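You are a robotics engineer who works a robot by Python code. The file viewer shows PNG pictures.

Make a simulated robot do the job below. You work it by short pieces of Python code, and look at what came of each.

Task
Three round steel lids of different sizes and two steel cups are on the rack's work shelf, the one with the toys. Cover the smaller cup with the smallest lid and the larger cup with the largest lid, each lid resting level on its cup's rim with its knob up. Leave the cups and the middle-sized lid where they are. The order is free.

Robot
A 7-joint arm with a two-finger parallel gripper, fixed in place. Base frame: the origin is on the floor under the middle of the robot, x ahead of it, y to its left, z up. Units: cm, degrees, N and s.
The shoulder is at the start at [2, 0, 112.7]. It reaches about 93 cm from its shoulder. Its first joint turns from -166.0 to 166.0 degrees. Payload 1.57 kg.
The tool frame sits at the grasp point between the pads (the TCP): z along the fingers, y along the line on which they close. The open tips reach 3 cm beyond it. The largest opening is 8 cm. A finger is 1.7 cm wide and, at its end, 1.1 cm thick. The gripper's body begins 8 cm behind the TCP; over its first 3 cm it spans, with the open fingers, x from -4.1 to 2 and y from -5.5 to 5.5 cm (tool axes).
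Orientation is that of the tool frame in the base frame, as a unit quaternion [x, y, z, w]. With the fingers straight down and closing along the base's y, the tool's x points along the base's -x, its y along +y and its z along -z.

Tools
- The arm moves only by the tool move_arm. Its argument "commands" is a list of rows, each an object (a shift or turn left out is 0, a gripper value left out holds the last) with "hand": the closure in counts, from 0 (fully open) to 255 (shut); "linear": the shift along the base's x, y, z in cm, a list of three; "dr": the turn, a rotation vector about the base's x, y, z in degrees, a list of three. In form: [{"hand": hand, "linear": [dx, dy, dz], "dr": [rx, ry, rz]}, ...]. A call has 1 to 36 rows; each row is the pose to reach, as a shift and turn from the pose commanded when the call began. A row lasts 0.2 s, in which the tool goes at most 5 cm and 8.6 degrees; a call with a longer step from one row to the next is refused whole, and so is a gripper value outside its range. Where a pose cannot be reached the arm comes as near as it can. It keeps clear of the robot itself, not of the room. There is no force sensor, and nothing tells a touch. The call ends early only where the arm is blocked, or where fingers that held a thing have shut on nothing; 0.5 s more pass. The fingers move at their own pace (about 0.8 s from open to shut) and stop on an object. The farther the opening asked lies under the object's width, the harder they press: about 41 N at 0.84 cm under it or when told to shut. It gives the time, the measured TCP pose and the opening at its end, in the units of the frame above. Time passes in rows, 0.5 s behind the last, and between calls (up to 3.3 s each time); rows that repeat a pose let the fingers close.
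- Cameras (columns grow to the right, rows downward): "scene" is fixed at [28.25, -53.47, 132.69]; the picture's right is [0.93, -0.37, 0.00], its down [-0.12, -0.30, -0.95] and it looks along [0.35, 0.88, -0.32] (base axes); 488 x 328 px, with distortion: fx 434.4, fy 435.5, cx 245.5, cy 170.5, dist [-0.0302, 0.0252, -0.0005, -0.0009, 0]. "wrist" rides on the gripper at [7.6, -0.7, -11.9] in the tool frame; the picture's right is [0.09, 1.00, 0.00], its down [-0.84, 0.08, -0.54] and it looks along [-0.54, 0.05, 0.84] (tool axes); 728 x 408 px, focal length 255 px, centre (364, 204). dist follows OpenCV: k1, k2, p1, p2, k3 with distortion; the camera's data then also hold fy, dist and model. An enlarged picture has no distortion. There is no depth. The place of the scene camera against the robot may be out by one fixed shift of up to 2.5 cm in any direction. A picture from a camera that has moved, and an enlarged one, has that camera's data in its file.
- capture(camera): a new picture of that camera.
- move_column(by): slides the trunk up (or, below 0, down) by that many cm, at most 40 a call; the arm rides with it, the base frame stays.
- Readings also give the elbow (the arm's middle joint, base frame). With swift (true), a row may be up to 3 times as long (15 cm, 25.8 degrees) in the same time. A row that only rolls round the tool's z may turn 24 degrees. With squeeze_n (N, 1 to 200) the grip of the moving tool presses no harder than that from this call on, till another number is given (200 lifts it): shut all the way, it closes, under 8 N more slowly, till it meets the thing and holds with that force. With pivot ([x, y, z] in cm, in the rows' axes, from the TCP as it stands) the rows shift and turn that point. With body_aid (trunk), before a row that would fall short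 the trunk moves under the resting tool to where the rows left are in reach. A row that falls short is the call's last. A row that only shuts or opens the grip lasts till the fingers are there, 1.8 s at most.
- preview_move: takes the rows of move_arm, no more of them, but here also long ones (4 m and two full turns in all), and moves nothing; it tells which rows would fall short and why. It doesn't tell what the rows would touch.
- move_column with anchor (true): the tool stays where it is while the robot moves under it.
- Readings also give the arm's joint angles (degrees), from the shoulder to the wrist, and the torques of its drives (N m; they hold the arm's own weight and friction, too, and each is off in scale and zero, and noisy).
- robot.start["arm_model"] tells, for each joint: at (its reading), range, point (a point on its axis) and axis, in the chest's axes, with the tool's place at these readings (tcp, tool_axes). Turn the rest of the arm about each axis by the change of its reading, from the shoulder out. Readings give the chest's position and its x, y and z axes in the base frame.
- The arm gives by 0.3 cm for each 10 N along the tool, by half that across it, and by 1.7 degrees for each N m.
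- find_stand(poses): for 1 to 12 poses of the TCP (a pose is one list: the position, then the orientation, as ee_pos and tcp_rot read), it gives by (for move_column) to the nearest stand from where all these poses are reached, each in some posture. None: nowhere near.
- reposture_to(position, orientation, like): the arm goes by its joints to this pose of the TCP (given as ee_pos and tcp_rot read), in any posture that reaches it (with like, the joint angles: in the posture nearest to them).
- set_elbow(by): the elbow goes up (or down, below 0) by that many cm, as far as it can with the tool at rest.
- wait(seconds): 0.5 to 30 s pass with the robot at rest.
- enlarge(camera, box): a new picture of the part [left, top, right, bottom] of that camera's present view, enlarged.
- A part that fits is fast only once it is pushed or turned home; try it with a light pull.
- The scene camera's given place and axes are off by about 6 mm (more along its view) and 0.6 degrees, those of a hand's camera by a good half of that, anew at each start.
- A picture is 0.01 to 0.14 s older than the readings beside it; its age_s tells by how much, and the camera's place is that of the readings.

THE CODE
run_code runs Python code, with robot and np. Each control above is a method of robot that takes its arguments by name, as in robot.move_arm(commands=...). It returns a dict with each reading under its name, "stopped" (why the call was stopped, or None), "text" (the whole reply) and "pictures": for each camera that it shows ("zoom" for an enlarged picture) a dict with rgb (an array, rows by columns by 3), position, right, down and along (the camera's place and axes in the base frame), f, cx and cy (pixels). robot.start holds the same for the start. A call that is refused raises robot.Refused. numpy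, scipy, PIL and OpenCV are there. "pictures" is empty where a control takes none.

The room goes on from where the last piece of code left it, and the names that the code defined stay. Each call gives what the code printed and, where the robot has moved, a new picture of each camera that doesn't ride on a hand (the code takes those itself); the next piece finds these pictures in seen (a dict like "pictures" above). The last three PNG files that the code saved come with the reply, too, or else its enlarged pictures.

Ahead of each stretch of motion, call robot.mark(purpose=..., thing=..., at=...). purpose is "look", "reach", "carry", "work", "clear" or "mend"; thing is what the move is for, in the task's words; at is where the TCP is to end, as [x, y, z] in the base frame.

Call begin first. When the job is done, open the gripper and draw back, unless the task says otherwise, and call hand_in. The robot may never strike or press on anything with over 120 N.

Request:
begin()

```text
The code runs in /workdir/runs/start0.
time: 0.0
ee_pos: [37.42, 16.12, 124.06]
tcp_rot: [0.0, 1.0, 0.0, -0.001]
opening: 8.01
joint angles: [-21.8, 2.2, 2.7, 96.8, -0.1, 81.1, 24.4]
joint torques: [-0.02, -7.64, 0.07, -6.76, -0.04, -0.14, 0.07]
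elbow: [6.61, 1.85, 148.44]
trunk travel left (down, up): [-30.7, 17.3]
chest position: [-0.11, 0.03, 112.68]
chest axes: [[1.0, 0.0, 0.0], [0.0, 1.0, 0.0], [0.0, 0.0, 1.0]]
at 0 s; pictures: scene
```

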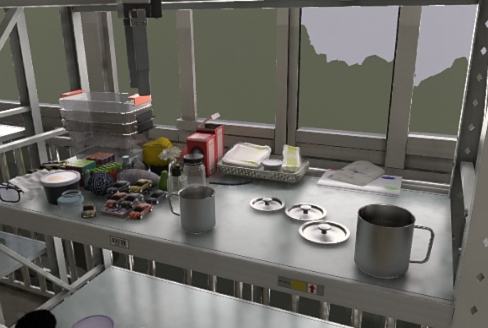

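```python
from PIL import Image
import json
s=robot.start
print({k:v for k,v in s.items() if k not in('pictures',)})
for k,p in s['pictures'].items(): print(k,{a:b for a,b in p.items() if a!='rgb'})
w=robot.capture(camera='wrist')
print({a:b for a,b in w['pictures']['wrist'].items() if a!='rgb'})
Image.fromarray(w['pictures']['wrist']['rgb']).resize((1456,816),Image.LANCZOS).save('w0.png')
z=robot.enlarge(camera='scene',box=[150,150,450,300])
z1=z['pictures']['zoom']
print({a:b for a,b in z1.items() if a!='rgb'},z1['rgb'].shape)
Image.fromarray(z1['rgb']).save('z0.png')
sc=robot.capture(camera='scene')['pictures']['scene']
Image.fromarray(sc['rgb']).resize((1464,984),Image.LANCZOS).save('s0.png')
```

```text
{'stopped': None, 'text': 'time: 0.0\nee_pos: [37.42, 16.12, 124.06]\ntcp_rot: [0.0, 1.0, 0.0, -0.001]\nopening: 8.01\njoint angles: [-21.8, 2.2, 2.7, 96.8, -0.1, 81.1, 24.4]\njoint torques: [-0.02, -7.64, 0.07, -6.76, -0.04, -0.14, 0.07]\nelbow: [6.61, 1.85, 148.44]\ntrunk travel left (down, up): [-30.7, 17.3]\nchest position: [-0.11, 0.03, 112.68]\nchest axes: [[1.0, 0.0, 0.0], [0.0, 1.0, 0.0], [0.0, 0.0, 1.0]]', 'time': 0.0, 'ee_pos': [37.42, 16.12, 124.06], 'tcp_rot': [0.0, 1.0, 0.0, -0.001], 'opening': 8.01, 'joint angles': [-21.8, 2.2, 2.7, 96.8, -0.1, 81.1, 24.4], 'joint torques': [-0.02, -7.64, 0.07, -6.76, -0.04, -0.14, 0.07], 'elbow': [6.61, 1.85, 148.44], 'trunk travel left (down, up)': [-30.7, 17.3], 'chest position': [-0.11, 0.03, 112.68], 'chest axes': [[1.0, 0.0, 0.0], [0.0, 1.0, 0.0], [0.0, 0.0, 1.0]], 'arm_model': {'at': [-21.77, 2.17, 2.66, 96.75, -0.1, 81.08, 24.44], 'range': [[-164.0, 164.0], [-84.0, 118.0], [-147.0, 147.0], [2.0, 147.0], [-164.0, 164.0], [-115.0, 115.0], [-172.0, 172.0]], 'point': [[2.0, 0.0, -14.0], [2.0, 0.0, 0.0], [2.38, 0.15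, 10.79], [6.38, 1.92, 35.84], [16.65, 6.58, 37.54], [37.44, 16.03, 33.95], [37.44, 16.03, 26.95]], 'axis': [[0.0, 0.0, -1.0], [-0.3709, 0.9287, 0.0], [0.0352, 0.0141, 0.9993], [-0.4135, 0.9105, 0.0018], [0.8994, 0.4088, -0.1551], [-0.4138, 0.9104, -0.0001], [0.0, -0.0001, -1.0]], 'slides': [False, False, False, False, False, False, False], 'tcp': [37.44, 16.03, 11.45], 'tool_axes': [[-1.0, 0.0, 0.0], [0.0, 1.0, -0.0001], [0.0, -0.0001, -1.0]]}}
scene {'position': array([ 28.25, -53.47, 132.69]), 'right': array([ 0.9304, -0.3664,  0.    ]), 'down': array([-0.1175, -0.2983, -0.9472]), 'along': array([ 0.3471,  0.8813, -0.3206]), 'f': 434.4, 'cx': 245.5, 'cy': 170.5, 'fy': 435.5, 'dist': array([-0.0302,  0.0252, -0.0005, -0.0009,  0.    ]), 'model': 'radial', 'age_s': 0.049}
wrist {'position': array([ 29.72,  15.3 , 136.07]), 'right': array([-0.0922,  0.9958, -0.0012]), 'down': array([0.8366, 0.078 , 0.5423]), 'along': array([ 0.54  ,  0.049 , -0.8402]), 'f': 254.7, 'cx': 364.0, 'cy': 204.0, 'age_s': 0.028}
{'position': array([ 29.72,  15.3 , 136.07]), 'right': array([-0.0922,  0.9958, -0.0012]), 'down': array([0.8366, 0.078 , 0.5423]), 'along': array([ 0.54  ,  0.049 , -0.8402]), 'f': 254.7, 'cx': 364.0, 'cy': 204.0, 'age_s': 0.028}
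{'position': array([ 28.25, -53.47, 132.69]), 'right': array([ 0.9304, -0.3664,  0.    ]), 'down': array([-0.1175, -0.2983, -0.9472]), 'along': array([ 0.3471,  0.8813, -0.3206]), 'f': 701.7, 'cx': 154.6, 'cy': 75.0, 'age_s': 0.049} (327, 488, 3)
at 0 s; pictures: w0.png, z0.png, s0.png
```

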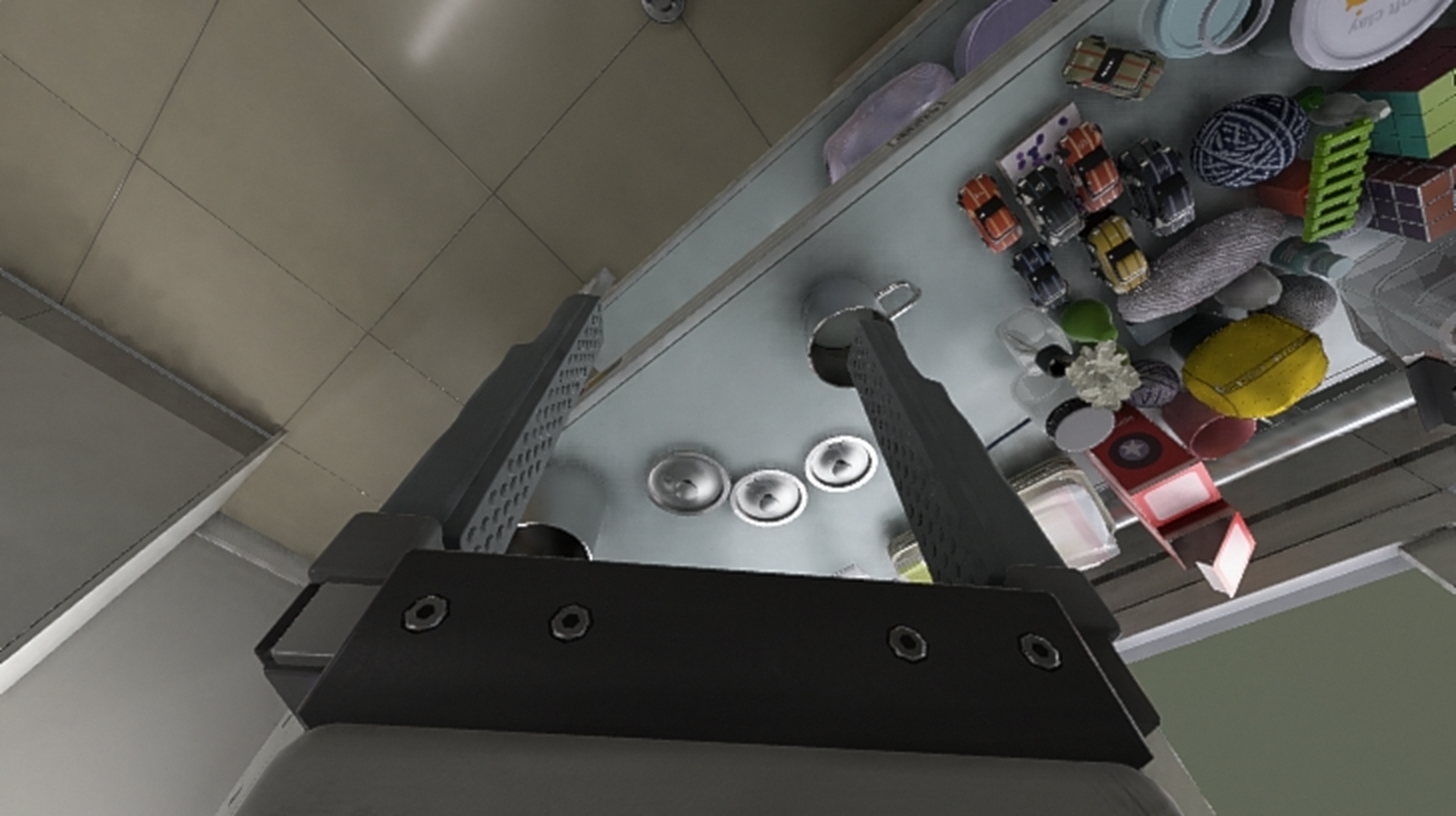

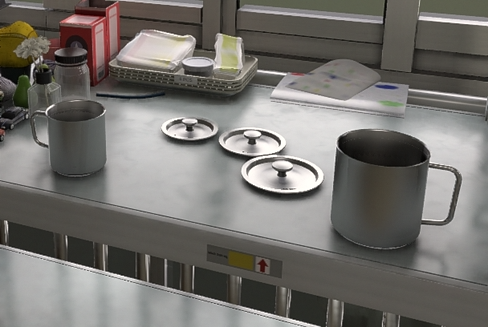

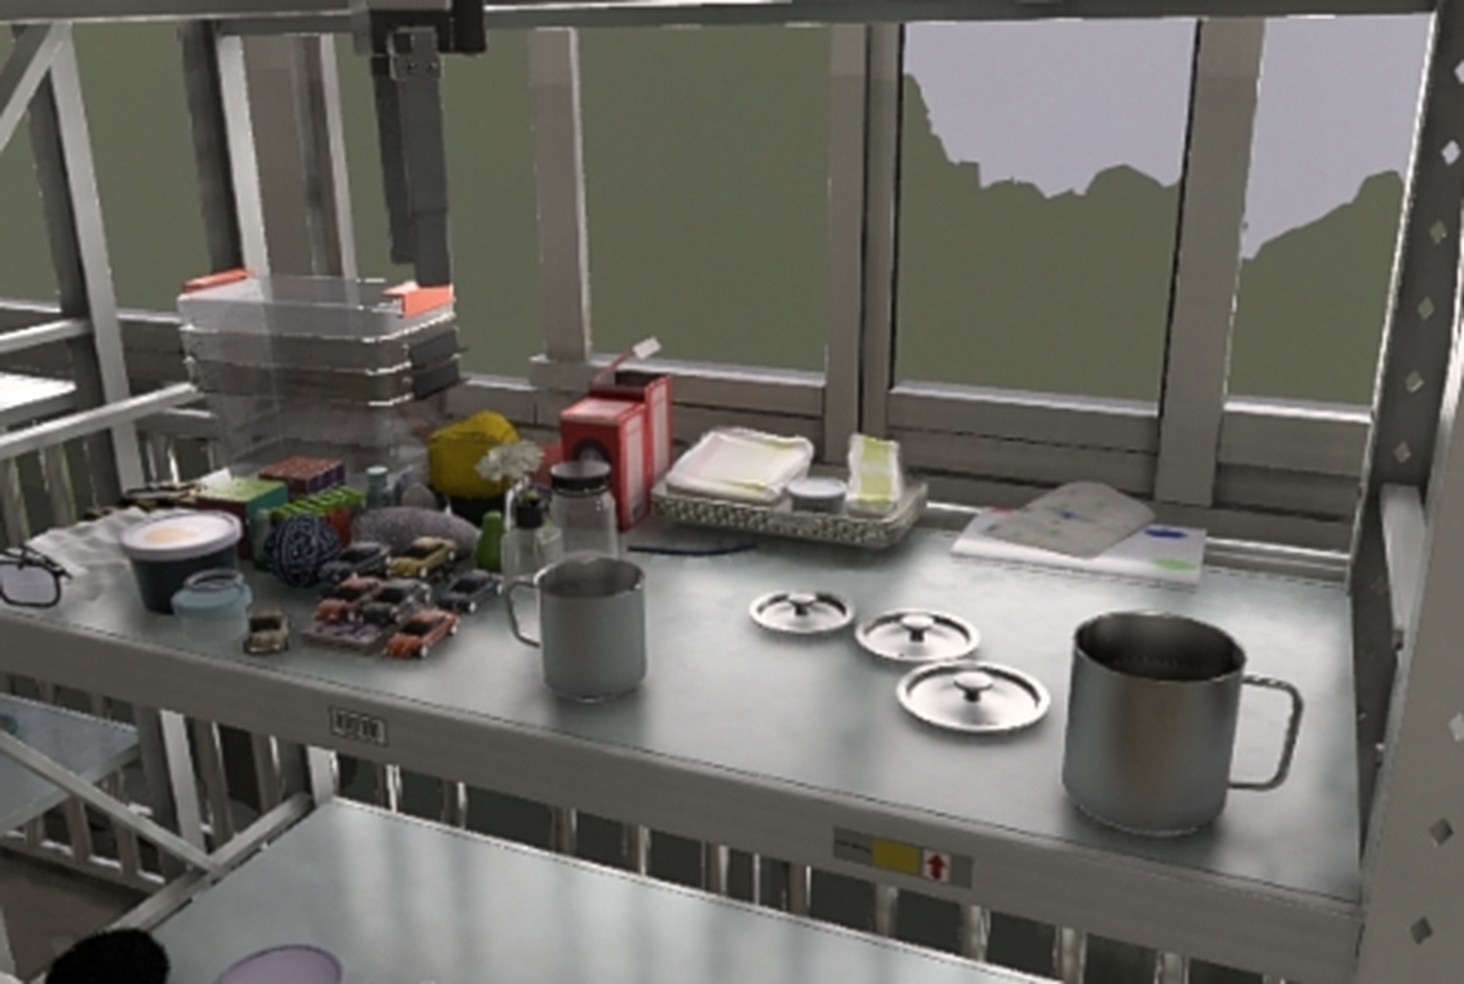

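```python
import cv2
def zoom(cam,box,name=None,scale=2):
    p=robot.enlarge(camera=cam,box=box)['pictures']['zoom']
    if name:
        h,w=p['rgb'].shape[:2]
        Image.fromarray(p['rgb']).resize((w*scale,h*scale),Image.LANCZOS).save(name)
    return p
def ray(p,u,v):
    if 'dist' in p:
        K=np.array([[p['f'],0,p['cx']],[0,p['fy'],p['cy']],[0,0,1]])
        x,y=cv2.undistortPoints(np.array([[[u,v]]],float),K,np.array(p['dist'],float))[0,0]
    else:
        x=(u-p['cx'])/p['f'];y=(v-p['cy'])/p['f']
    d=x*np.array(p['right'])+y*np.array(p['down'])+np.array(p['along'])
    return np.array(p['position'],float),d/np.linalg.norm(d)
def tri(*rs):
    A=np.zeros((3,3));b=np.zeros(3)
    for o,d in rs:
        M=np.eye(3)-np.outer(d,d);A+=M;b+=M@o
    x=np.linalg.solve(A,b)
    return x,[np.linalg.norm(np.cross(x-o,d)) for o,d in rs]
def onz(p,u,v,z):
    o,d=ray(p,u,v);return o+d*(z-o[2])/d[2]
def proj(p,X):
    X=np.atleast_2d(X)-np.array(p['position'])
    x=X@np.array(p['right'])/(X@np.array(p['along']));y=X@np.array(p['down'])/(X@np.array(p['along']))
    if 'dist' in p:
        k1,k2,p1,p2,k3=p['dist'];r=x*x+y*y
        x,y=x*(1+k1*r+k2*r*r)+2*p1*x*y+p2*(r+2*x*x), y*(1+k1*r+k2*r*r)+p1*(r+2*y*y)+2*p2*x*y
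    return np.c_[x*p['f']+p['cx'],y*p.get('fy',p['f'])+p['cy']]
w0=w['pictures']['wrist']; s0=sc
sl=zoom('scene',[240,180,360,260],'sl.png',3)
wl=zoom('wrist',[315,200,450,275],'wl.png',2)
for p in (sl,wl): print({a:b for a,b in p.items() if a!='rgb'},p['rgb'].shape)
```

```text
{'position': array([ 28.25, -53.47, 132.69]), 'right': array([ 0.9304, -0.3664,  0.    ]), 'down': array([-0.1175, -0.2983, -0.9472]), 'along': array([ 0.3471,  0.8813, -0.3206]), 'f': 1759.7, 'cx': 22.1, 'cy': -37.1, 'age_s': 0.049} (327, 488, 3)
{'position': array([ 29.72,  15.3 , 136.07]), 'right': array([-0.0922,  0.9958, -0.0012]), 'down': array([0.8366, 0.078 , 0.5423]), 'along': array([ 0.54  ,  0.049 , -0.8402]), 'f': 1373.5, 'cx': 264.2, 'cy': 23.3, 'age_s': 0.028} (408, 728, 3)
at 0 s; pictures: sl.png, wl.png
```

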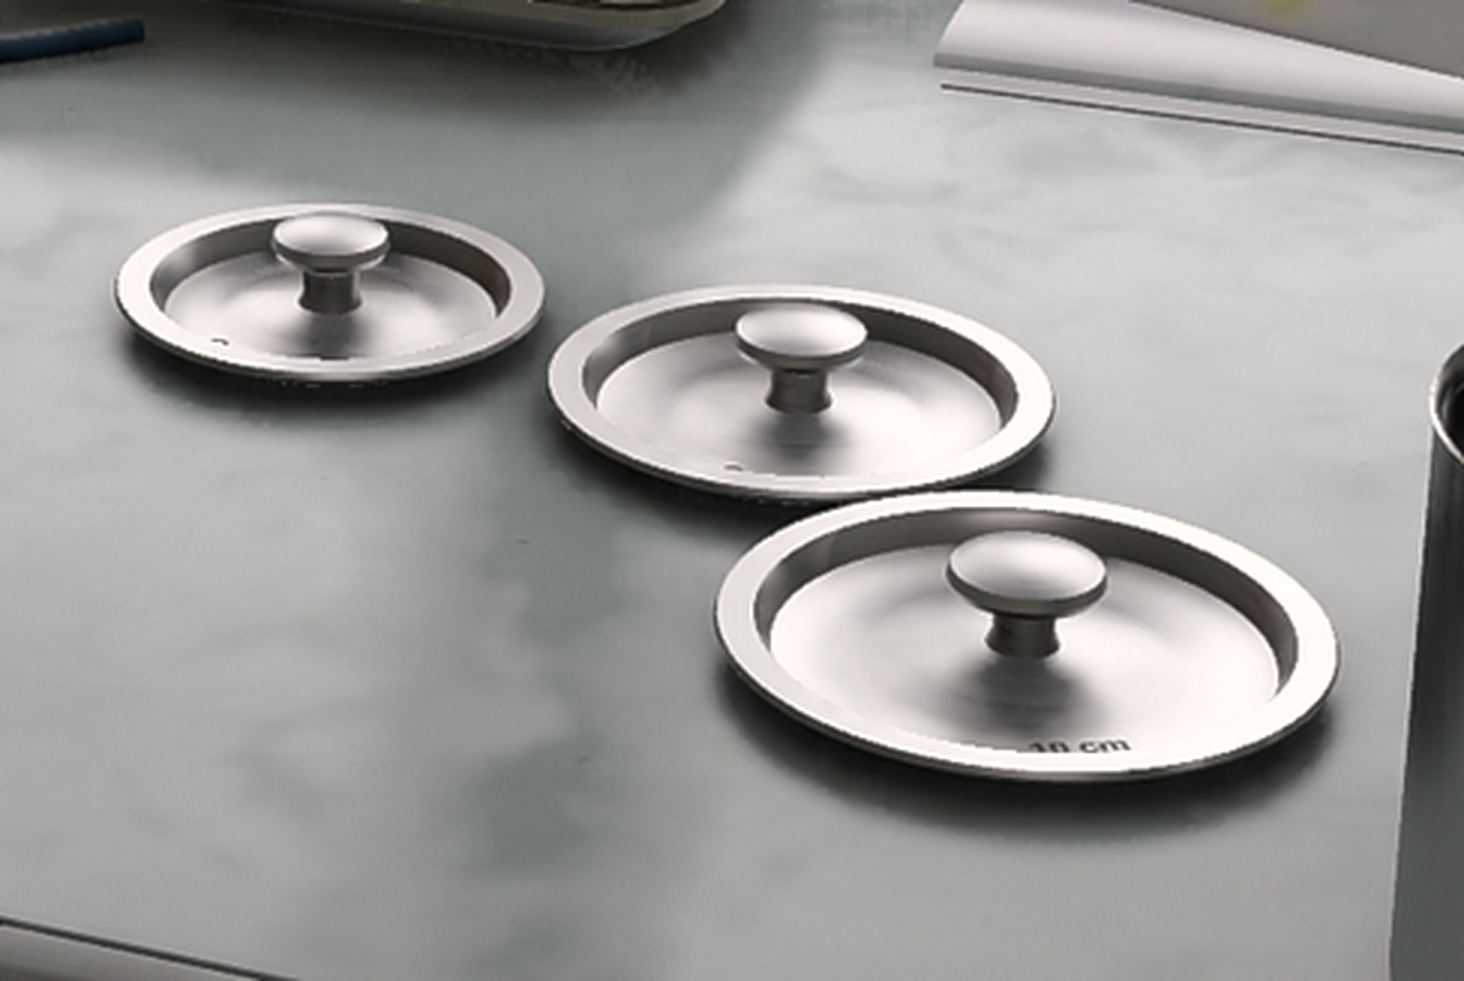

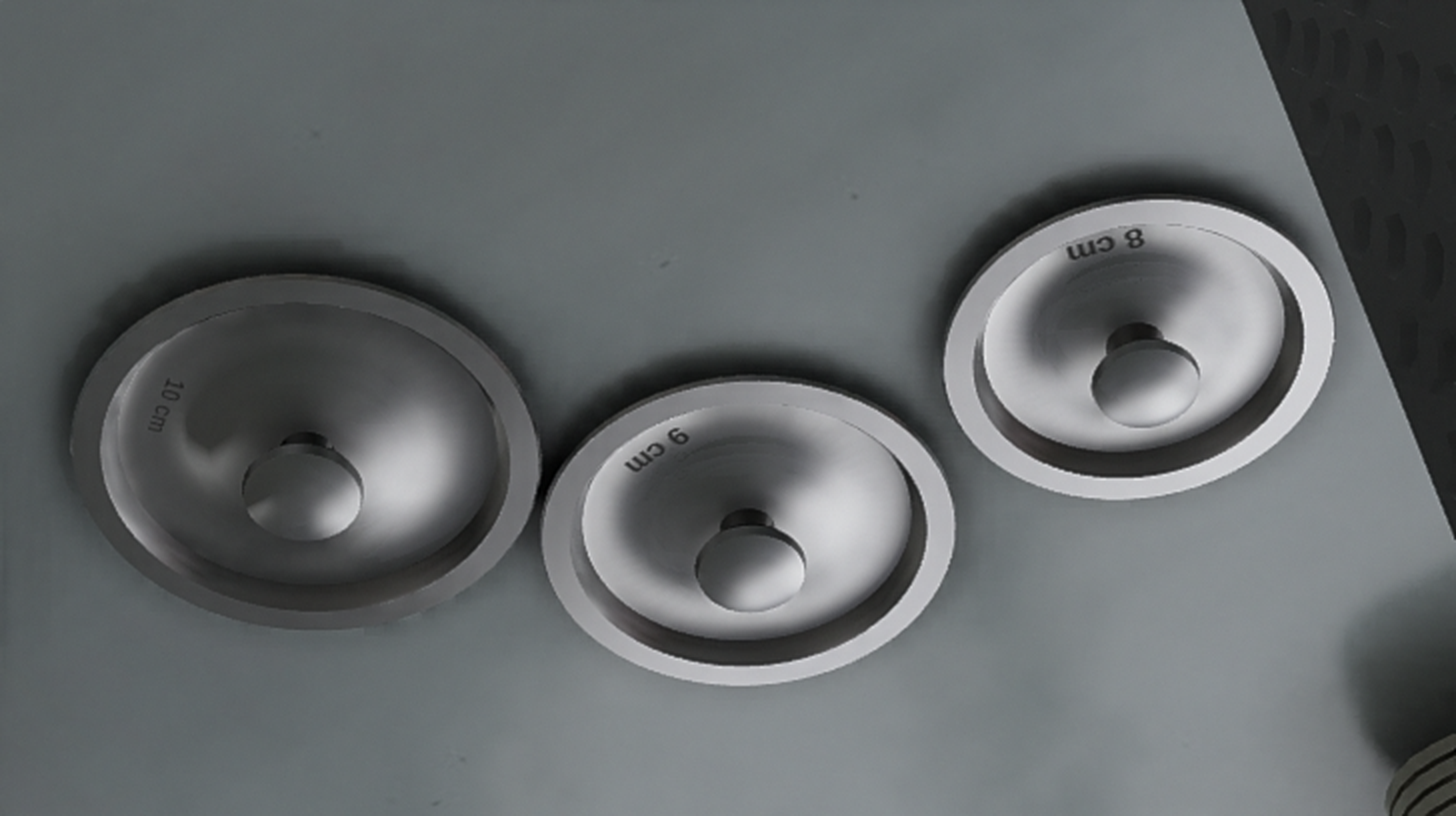

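```python
for n,a,b in [('S',(331,235),(1146,385)),('M',(801,330),(751,570)),('L',(1027,565),(303,497))]:
    print(n,tri(ray(sl,a[0]/3,a[1]/3),ray(wl,b[0]/2,b[1]/2)))
sc1=zoom('scene',[150,175,246,239],'sc1.png',3)
sc2=zoom('scene',[325,195,455,283],'sc2.png',3)
wc1=zoom('wrist',[370,130,490,198],'wc1.png',2)
```

```text
S (array([65.7410713 , 31.01548982, 93.54647633]), [np.float64(1.4205165402467075), np.float64(1.4205165402467088)])
M (array([71.80354328, 23.72249764, 93.43199583]), [np.float64(1.502058687560938), np.float64(1.5020586875609252)])
L (array([70.64526842, 14.00503165, 93.36345649]), [np.float64(1.4818300236062751), np.float64(1.481830023606289)])
at 0 s; pictures: sc1.png, sc2.png, wc1.png
```

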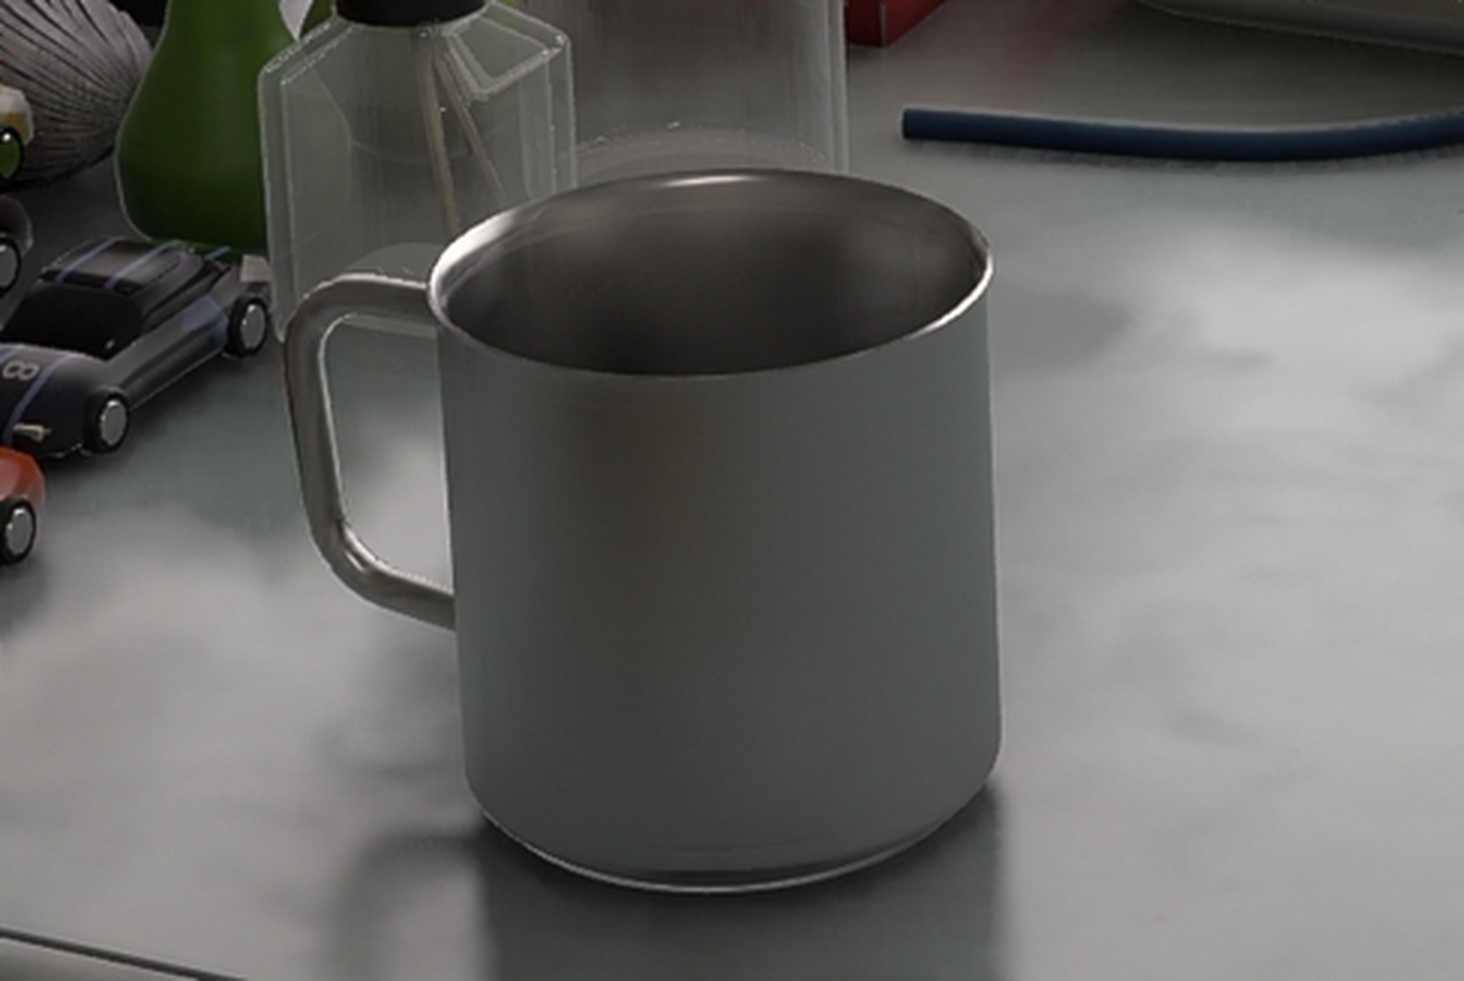

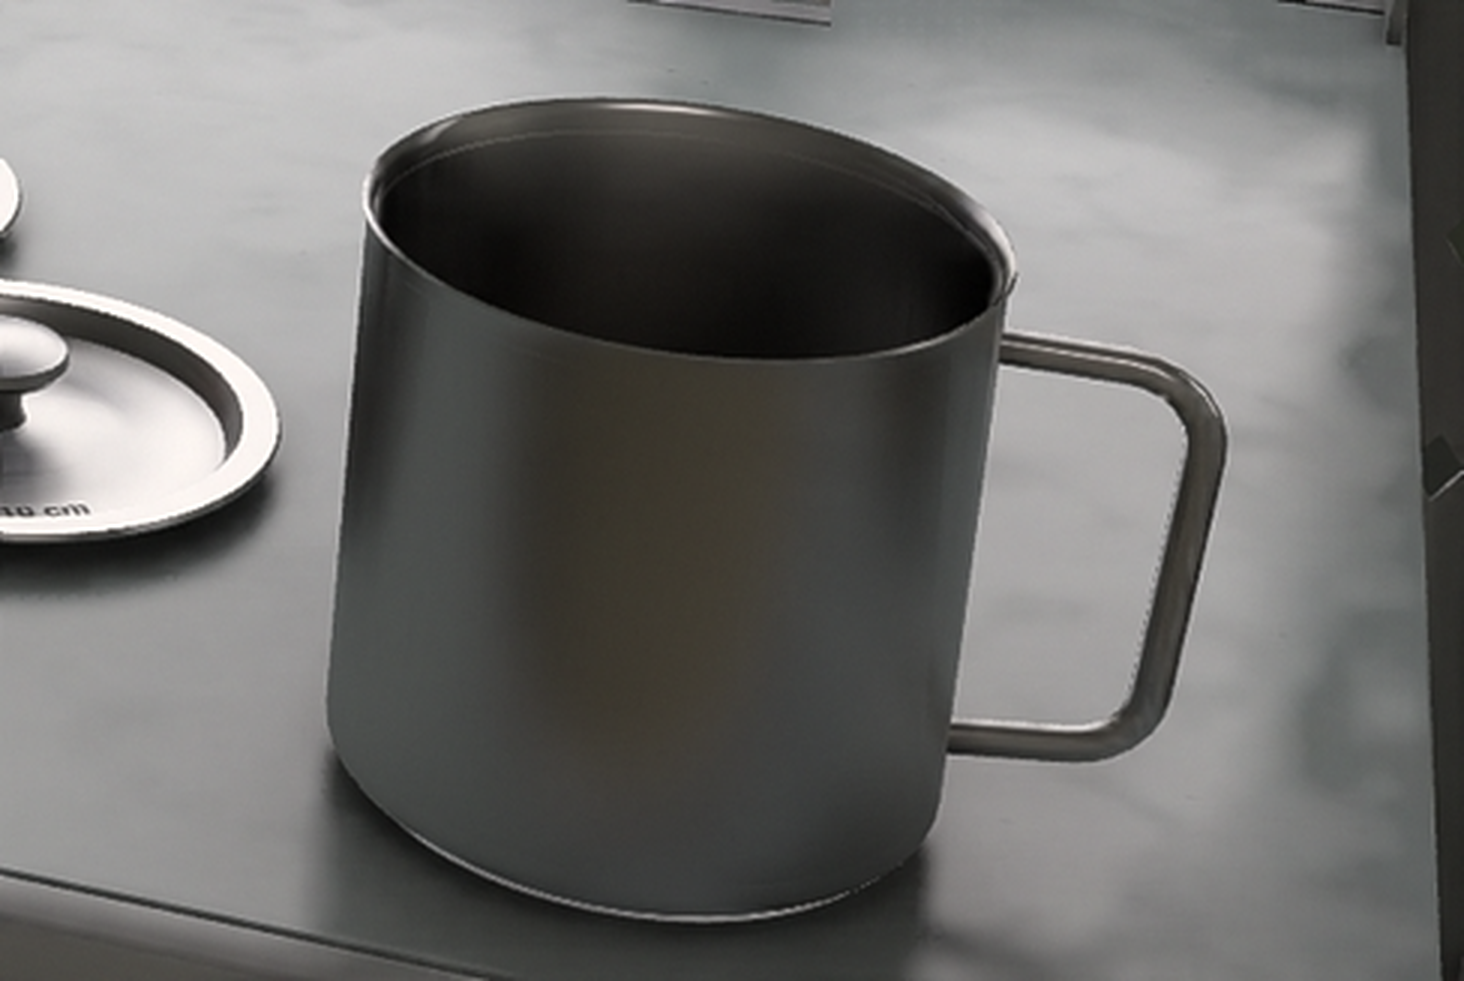

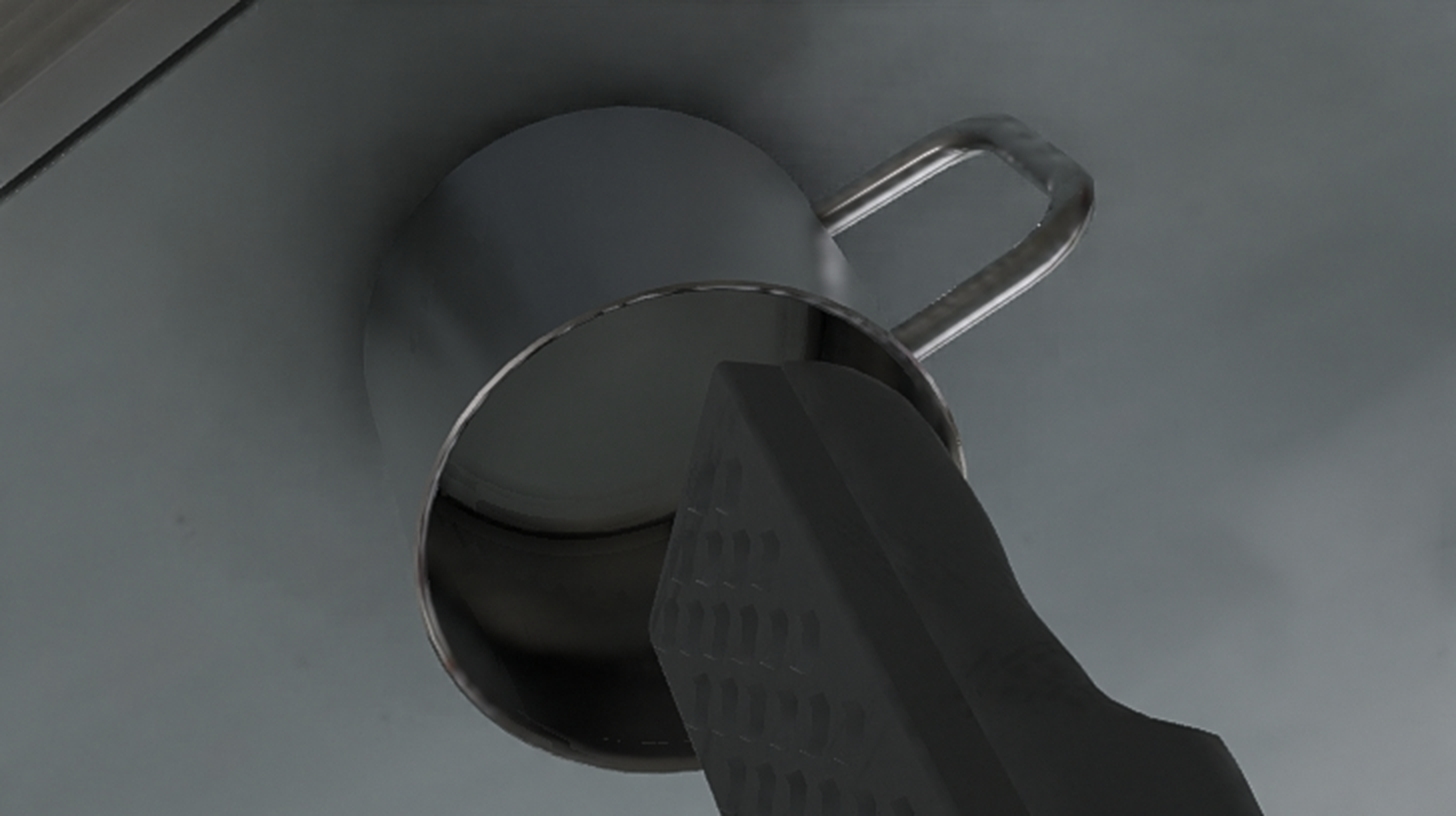

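```python
sg=zoom('scene',[70,0,220,101],'sg.png',3)
st1=zoom('scene',[0,0,244,164],'st1.png',3)
st2=zoom('scene',[244,0,488,164],'st2.png',3)
print(proj(sg,[[37.42,12.1,121.06],[37.42,20.1,121.06],[37.42,11.0,121.06],[37.42,10.6,132.06]])*3)
for uv in [(0,612),(700,757),(1355,900),(1350,575),(930,520)]:
    print(uv,onz(s0,uv[0]/3,uv[1]/3,91.5))
for uv in [(570,425),(800,255),(1125,5)]:
    print(uv,onz(w0,uv[0]/2,uv[1]/2,91.5))
```

```text
[[ 702.05632909 1027.96599166]
 [ 629.31752084  949.66184578]
 [ 713.31654397 1040.08773973]
 [ 659.15552682  277.75474716]]
(0, 612) [ 8.3002915  57.99554064 91.5       ]
(700, 757) [52.93455489 15.51672825 91.5       ]
(1355, 900) [ 79.83412398 -11.48860457  91.5       ]
(1350, 575) [116.04895705  24.29762579  91.5       ]
(930, 520) [89.33658407 50.50661615 91.5       ]
(570, 425) [62.07463159  1.34624805 91.5       ]
(800, 255) [41.96779778 22.68892854 91.5       ]
(1125, 5) [22.92262931 42.08653355 91.5       ]
at 0 s; pictures: sg.png, st1.png, st2.png
```

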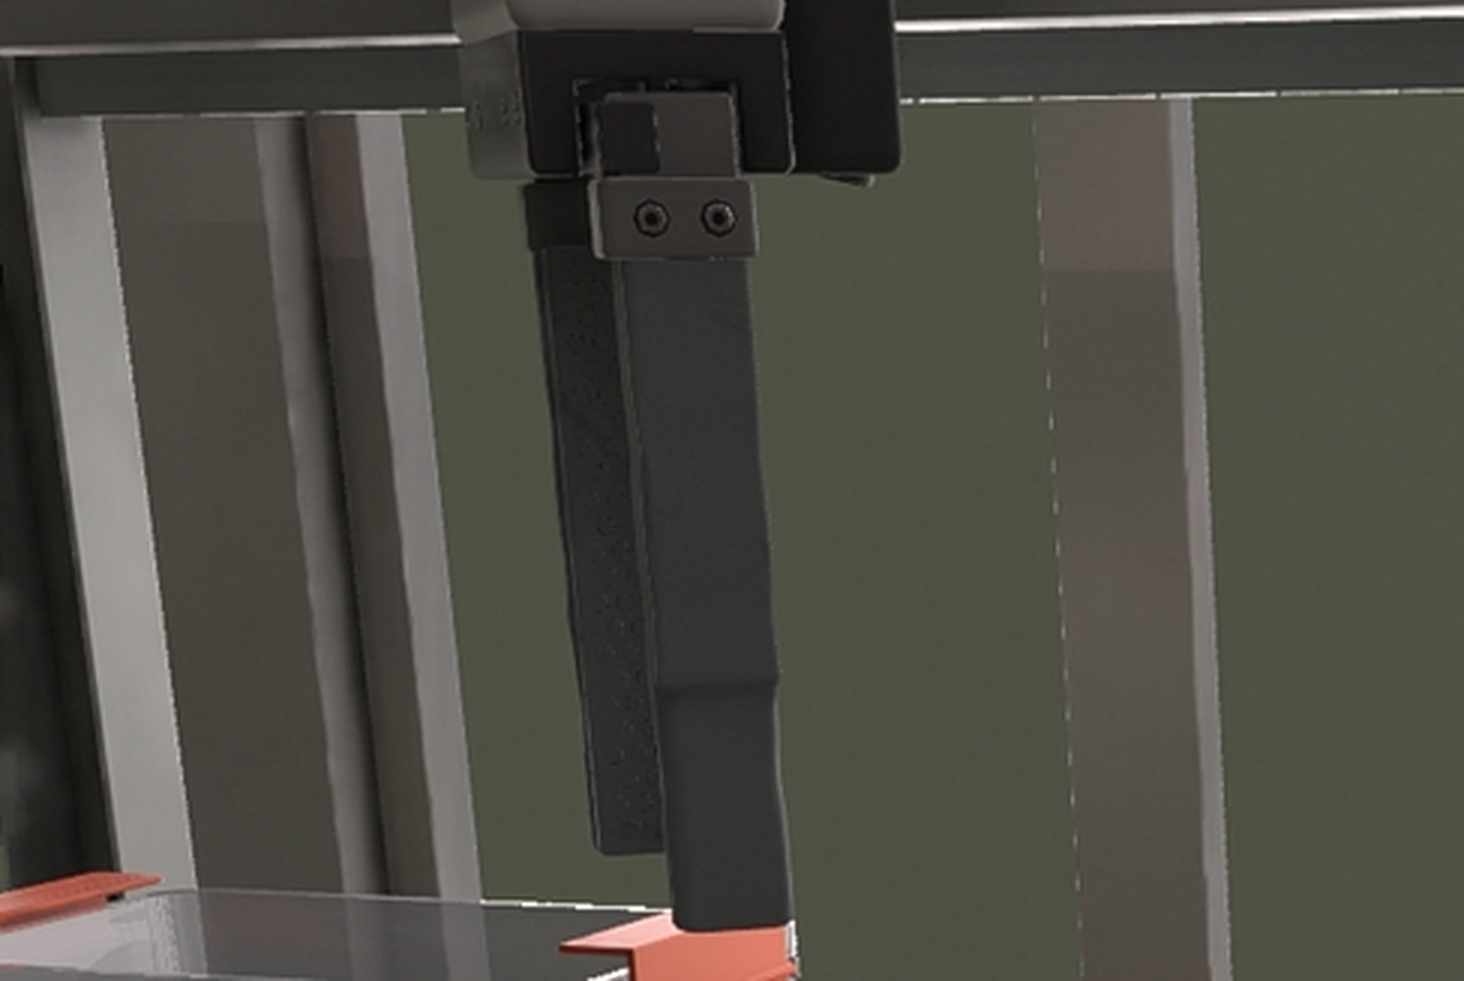

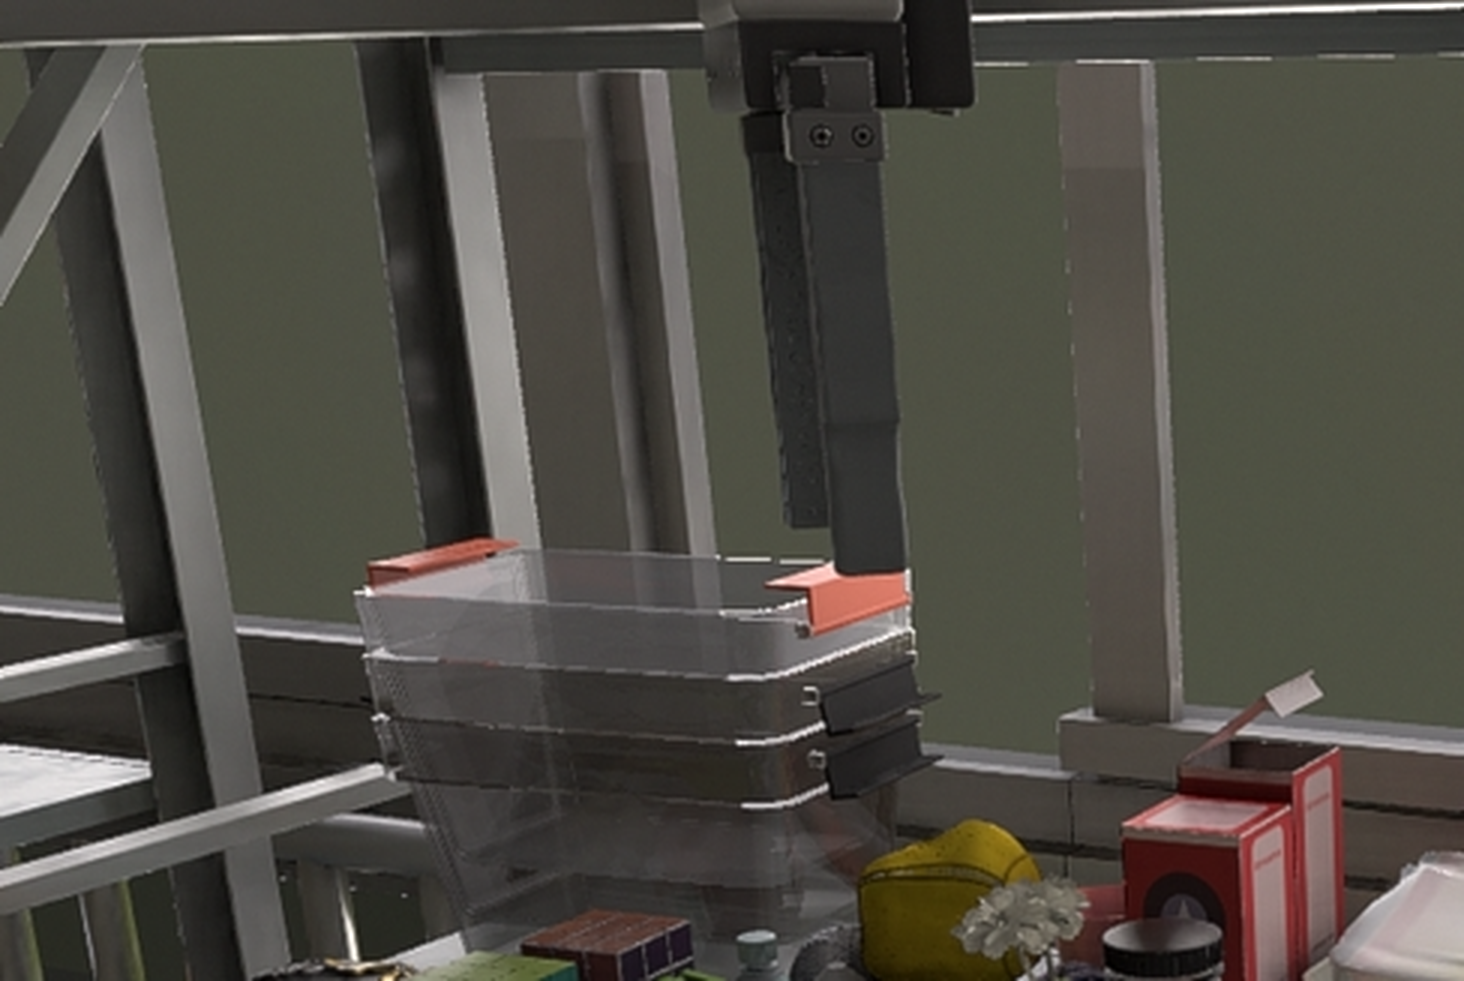

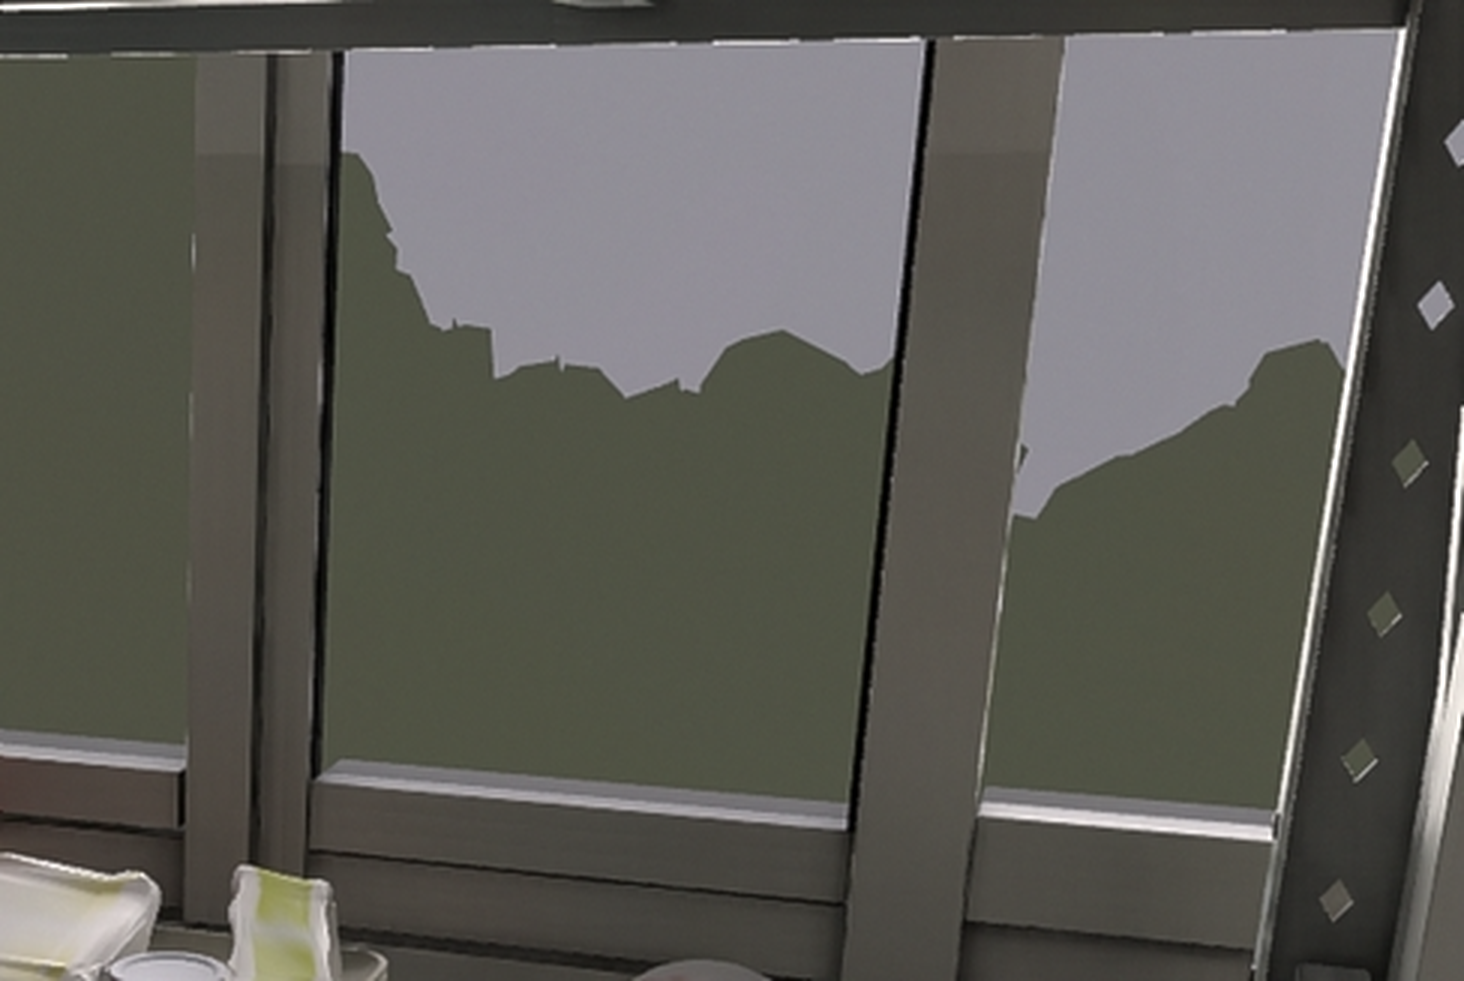

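```python
from scipy.optimize import least_squares
from scipy.spatial.transform import Rotation as Rot
from scipy.ndimage import map_coordinates, gaussian_filter
def ell_pts(e,n=120):
    (cx,cy),(a,b),t=e;t=np.radians(t);s=np.linspace(0,2*np.pi,n,endpoint=False)
    x=a/2*np.cos(s);y=b/2*np.sin(s)
    return np.c_[cx+x*np.cos(t)-y*np.sin(t),cy+x*np.sin(t)+y*np.cos(t)]
def P(pts,sc): return (np.array(pts,float)+0.5)/sc-0.5
# hand-picked outer edge points
obs={}
obs['S']=[(sl,'s',P([(115,290),(330,203),(546,292),(335,379),(200,222),(470,224),(180,352),(480,357)],3)),
          (wl,'w',P([(945,372),(1160,198),(1334,328),(1120,499),(1010,252),(1280,233),(1280,440),(1000,465)],2))]
obs['M']=[(sl,'s',P([(548,380),(790,284),(1055,400),(810,494),(640,305),(960,311),(620,456),(980,467)],3)),
          (wl,'w',P([(543,535),(750,380),(956,528),(745,686),(610,423),(890,419),(900,637),(600,641)],2))]
obs['L']=[(sl,'s',P([(716,615),(1000,490),(1339,655),(1060,776),(820,514),(1220,540),(820,727),(1260,742)],3)),
          (wl,'w',P([(71,440),(300,276),(540,462),(320,630),(140,322),(470,328),(480,577),(140,572)],2))]
obs['c1']=[(sc1,'s',P([(428,288),(730,169),(993,258),(690,381),(520,205),(900,186),(520,358),(900,343)],3)),
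          (wc1,'w',P([(416,570),(725,281),(967,470),(660,773),(500,368),(600,308),(860,312),(470,702),(560,757)],2))]
obs['c2']=[(sc2,'s',P([(363,195),(620,97),(1017,270),(780,364),(450,117),(860,140),(500,310),(940,338)],3))]
def corr_scene(p,t,r):
    q=dict(p);R=Rot.from_rotvec(np.radians(r)).as_matrix()
    q['position']=np.array(p['position'])+t
    for k in('right','down','along'): q[k]=R@np.array(p[k])
    return q
def corr_wrist(p,t,r):
    # t, r in camera axes
    q=dict(p);C=np.c_[p['right'],p['down'],p['along']]
    C2=C@Rot.from_rotvec(np.radians(r)).as_matrix()
    q['position']=np.array(p['position'])+C@t
    q['right'],q['down'],q['along']=C2.T
    return q
def rays(p,uv):
    x=(uv[:,0]-p['cx'])/p['f'];y=(uv[:,1]-p['cy'])/p['f']
    return np.outer(x,p['right'])+np.outer(y,p['down'])+np.array(p['along'])
def circ_res(p,uv,c,r,n=np.array([0,0,1.])):
    o=np.array(p['position'])
    def g(uv):
        d=rays(p,uv);X=o+d*(((c-o)@n)/(d@n))[:,None]
        return np.linalg.norm(X-c,axis=1)-r
    g0=g(uv);gx=g(uv+[.1,0])-g0;gy=g(uv+[0,.1])-g0
    return g0/(np.hypot(gx,gy)*10)
names=list(obs)
x0=np.r_[np.zeros(12),65.7,31,92,4.2,71.8,23.7,92,4.7,70.6,14,92,5.2,48,27,99,4,75,2,101,5]
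def f(x):
    res=[x[0:3]/1.5,x[3:6]/0.4,x[6:9]/0.25,x[9:12]/0.25]
    for i,n in enumerate(names):
        c=x[12+4*i:15+4*i];r=x[15+4*i]
        for p,k,uv in obs[n]:
            q=corr_scene(p,x[0:3],x[3:6]) if k=='s' else corr_wrist(p,x[6:9],x[9:12])
            res.append(circ_res(q,uv,c,r)/0.7)
    q=corr_scene(sg,x[0:3],x[3:6])
    res.append(((proj(q,[[37.42,11.2,121.06]])-P([(732,930)],3))/3).ravel())
    res.append(((proj(q,[[37.42-.85,20.2,121.06]])-P([(597,855)],3))/3).ravel())
    res.append([(x[31]-x[27]-(x[23]-x[15]))/0.1])
    return np.concatenate(res)
sol=least_squares(f,x0);x=sol.x
np.set_printoptions(precision=2,suppress=True)
sd=np.sqrt(np.diag(np.linalg.inv(sol.jac.T@sol.jac)))
print(x[:12],sol.cost)
for i,n in enumerate(names):print(n,x[12+4*i:16+4*i],sd[12+4*i:16+4*i])
q=corr_scene(s0,x[:3],x[3:6]);qw=corr_wrist(w0,x[6:9],x[9:12])
zs=x[14]-0.9
E=np.array([onz(qw,u/2,v/2,zs) for u,v in [(625,357),(830,187),(1060,2)]]);print(E)
print([onz(q,u/3,v/3,zs) for u,v in [(0,622),(700,770),(1355,915),(1350,575)]])
d=E[2]-E[0];nrm=np.array([d[1],-d[0],0]);nrm/=np.linalg.norm(nrm);D=nrm@E[1];print(nrm,D)
q=corr_scene(st1,x[:3],x[3:6])
for u,v in [(10,47),(690,34),(1450,12)]:
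    o,dd=ray(q,u/3,v/3);print(o+dd*(D-nrm@o)/(nrm@dd))
print(robot.preview_move(commands=[{'linear':[10,2,-12],'dr':list(np.degrees((Rot.from_euler('z',35,degrees=True)*Rot.from_euler('y',-30,degrees=True)).as_rotvec()))}]))
```

```text
[-0.94 -0.87 -1.07 -0.28  0.73 -0.32 -0.12  0.76  0.21 -0.25 -0.07 -0.23] 37.66505363919017
S [66.86 31.7  90.38  4.16] [0.51 0.47 0.54 0.06]
M [72.97 24.1  90.43  4.66] [0.6  0.4  0.55 0.07]
L [71.59 14.03 90.44  5.18] [0.57 0.33 0.54 0.08]
c1 [48.7  27.43 97.67  3.84] [0.24 0.38 0.4  0.05]
c2 [75.12  0.26 99.36  4.86] [1.16 1.21 0.78 0.12]
[[55.66  6.78 89.48]
 [37.58 24.48 89.48]
 [23.77 38.44 89.48]]
[array([ 7.39, 56.56, 89.48]), array([51.47, 13.31, 89.48]), array([ 77.72, -13.71,  89.48]), array([113.91,  21.77,  89.48])]
[0.7  0.71 0.  ] 43.85021397086587
[ 16.78  45.13 134.22]
[ 35.86  26.19 134.06]
[ 52.4    9.76 134.1 ]
{'stopped': None, 'text': 'every row is in reach', 'every row is in reach': '', 'pictures': {}}
at 0 s; pictures: scene
```

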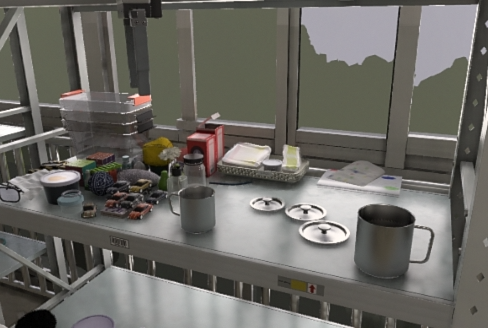

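```python
am=robot.start['arm_model']
q0=np.array(am['at']);PT=np.array(am['point']);AX=np.array(am['axis'])
def fk(q,chest=np.array([0,0,112.68])):
    R=np.eye(3);t=np.zeros(3);pts=[]
    for i in range(7):
        pts.append(R@PT[i]+t)
        Ri=Rot.from_rotvec(AX[i]/np.linalg.norm(AX[i])*np.radians(q[i]-q0[i])).as_matrix()
        t=t+R@(PT[i]-Ri@PT[i]);R=R@Ri
    return np.array(pts)+chest,R@np.array(am['tcp'])+t+chest,R@np.array(am['tool_axes']).T
R0=Rot.from_quat([0,1,0,0])
def ori(yaw,tilt): return Rot.from_euler('z',yaw,degrees=True)*Rot.from_euler('y',-tilt,degrees=True)*R0
def ik(p,R,qi,chest):
    def g(q):
        _,t,Rm=fk(q,chest)
        return np.r_[t-p,np.degrees((Rot.from_matrix(Rm)*R.inv()).as_rotvec()),(q-qi)*0.002]
    return least_squares(g,qi).x
nrm=np.array([.707,.707,0]);D=44.0
for cz in (112.68,104,100):
  print('chest',cz)
  for nm,p,yaw in [('S',[66.2,31,93.4],45),('S up',[65,30.6,103.5],45),('c1',[48,26.7,103.5],45),('L',[70.7,13.7,93.5],20),('L up',[70.7,13,105.5],20),('c2',[74.2,0,105.5],15)]:
    ch=np.array([0,0,cz]);q=ik(np.array(p),ori(yaw,25),q0,ch);pts,_,_=fk(q,ch)
    line=np.r_[np.linspace(pts[3],pts[4],10),np.linspace(pts[4],pts[5],20)]
    m=line@nrm>D-6
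    print(nm,q.round(0),'elbow',pts[3],'wrist',pts[5],'max z under',line[m,2].max().round(1) if m.any() else None)
# knob heights in scene zoom
q=corr_scene(sl,x[:3],x[3:6])
for i,n in enumerate('SML'):
    c=x[12+4*i:15+4*i]
    print(n,[(dz,(proj(q,c+[0,0,dz])[0]*3+1).round(0)) for dz in(-.5,0,.5,1,1.5)])
wf=zoom('wrist',[250,120,490,255],'wf.png',2)
tp=np.array(robot.start['ee_pos'])
print(proj(wf,[tp+[sx*.85,sy*4,-3] for sy in(-1,1) for sx in(-1,1)])*2+.5)
```

```text
chest 112.68
S [-13.  58.  18.  66.  -9.  34. -19.] elbow [ 33.17   8.54 128.89] wrist [ 59.48  24.27 113.79] max z under 126.3
S up [-14.  48.  17.  67.  -5.  43. -19.] elbow [ 29.92   7.89 134.26] wrist [ 58.28  23.87 123.89] max z under 132.5
c1 [ -8.  24.  23. 111.  -4.  23. -14.] elbow [ 19.11   3.86 144.3 ] wrist [ 41.28  19.98 123.89] max z under 128.0
L [-4. 54. 11. 72. -7. 30. -6.] elbow [ 33.13   2.75 130.87] wrist [ 61.76  10.45 113.89] max z under 124.5
L up [-4. 45.  9. 68. -3. 43. -9.] elbow [ 29.8    2.63 135.65] wrist [ 61.76   9.75 125.89] max z under 131.9
c2 [  7.  50.   9.  58.   0.  48. -17.] elbow [ 31.64  -2.88 133.19] wrist [ 65.01  -2.46 125.89] max z under 128.5
chest 104
S [-14.  51.  17.  63.  -5.  43. -20.] elbow [ 30.96   8.43 123.94] wrist [ 59.48  24.27 113.79] max z under 122.8
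S up [-16.  44.  15.  59.  -2.  54. -20.] elbow [ 28.15   8.2  127.59] wrist [ 58.28  23.87 123.89] max z under 128.2
c1 [-14.  16.  16. 104.   5.  36. -20.] elbow [ 14.42   4.01 137.72] wrist [ 41.28  19.98 123.89] max z under 126.9
L [-5. 47.  9. 69. -4. 39. -8.] elbow [ 30.66   2.9  125.85] wrist [ 61.76  10.45 113.89] max z under 120.9
L up [ -6.  42.   7.  59.  -1.  55. -10.] elbow [ 28.37   3.02 128.55] wrist [ 61.76   9.75 125.89] max z under 128.5
c2 [  5.  48.   7.  48.   2.  61. -17.] elbow [ 30.85  -2.19 125.69] wrist [ 65.01  -2.46 125.89] max z under 126.7
chest 100
S [-15.  49.  16.  61.  -4.  48. -20.] elbow [ 30.07   8.51 121.14] wrist [ 59.48  24.27 113.79] max z under 121.0
S up [-17.  43.  14.  53.  -1.  61. -20.] elbow [ 27.75   8.52 123.91] wrist [ 58.28  23.87 123.89] max z under 125.9
c1 [-16.  13.  13. 100.   6.  43. -21.] elbow [ 12.94   3.94 134.24] wrist [ 41.28  19.97 123.89] max z under 125.8
L [-5. 45.  9. 67. -3. 44. -8.] elbow [ 29.69   3.03 123.05] wrist [ 61.76  10.45 113.89] max z under 119.6
L up [ -6.  42.   7.  52.  -0.  62. -10.] elbow [ 28.24   3.24 124.66] wrist [ 61.76   9.75 125.89] max z under 126.8
c2 [  5.  49.   6.  40.   2.  68. -17.] elbow [ 31.16  -1.92 121.29] wrist [ 65.01  -2.46 125.89] max z under 125.9
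S [(-0.5, array([332., 311.])), (0, array([332., 288.])), (0.5, array([332., 264.])), (1, array([332., 240.])), (1.5, array([332., 217.]))]
M [(-0.5, array([799., 408.])), (0, array([800., 384.])), (0.5, array([801., 359.])), (1, array([802., 335.])), (1.5, array([803., 310.]))]
L [(-0.5, array([1022.,  653.])), (0, array([1023.,  626.])), (0.5, array([1025.,  600.])), (1, array([1026.,  573.])), (1.5, array([1028.,  546.]))]
[[ 332.08  255.09]
 [ 337.31  396.94]
 [1081.76  319.14]
 [1047.47  454.44]]
at 0 s; pictures: wf.png
```

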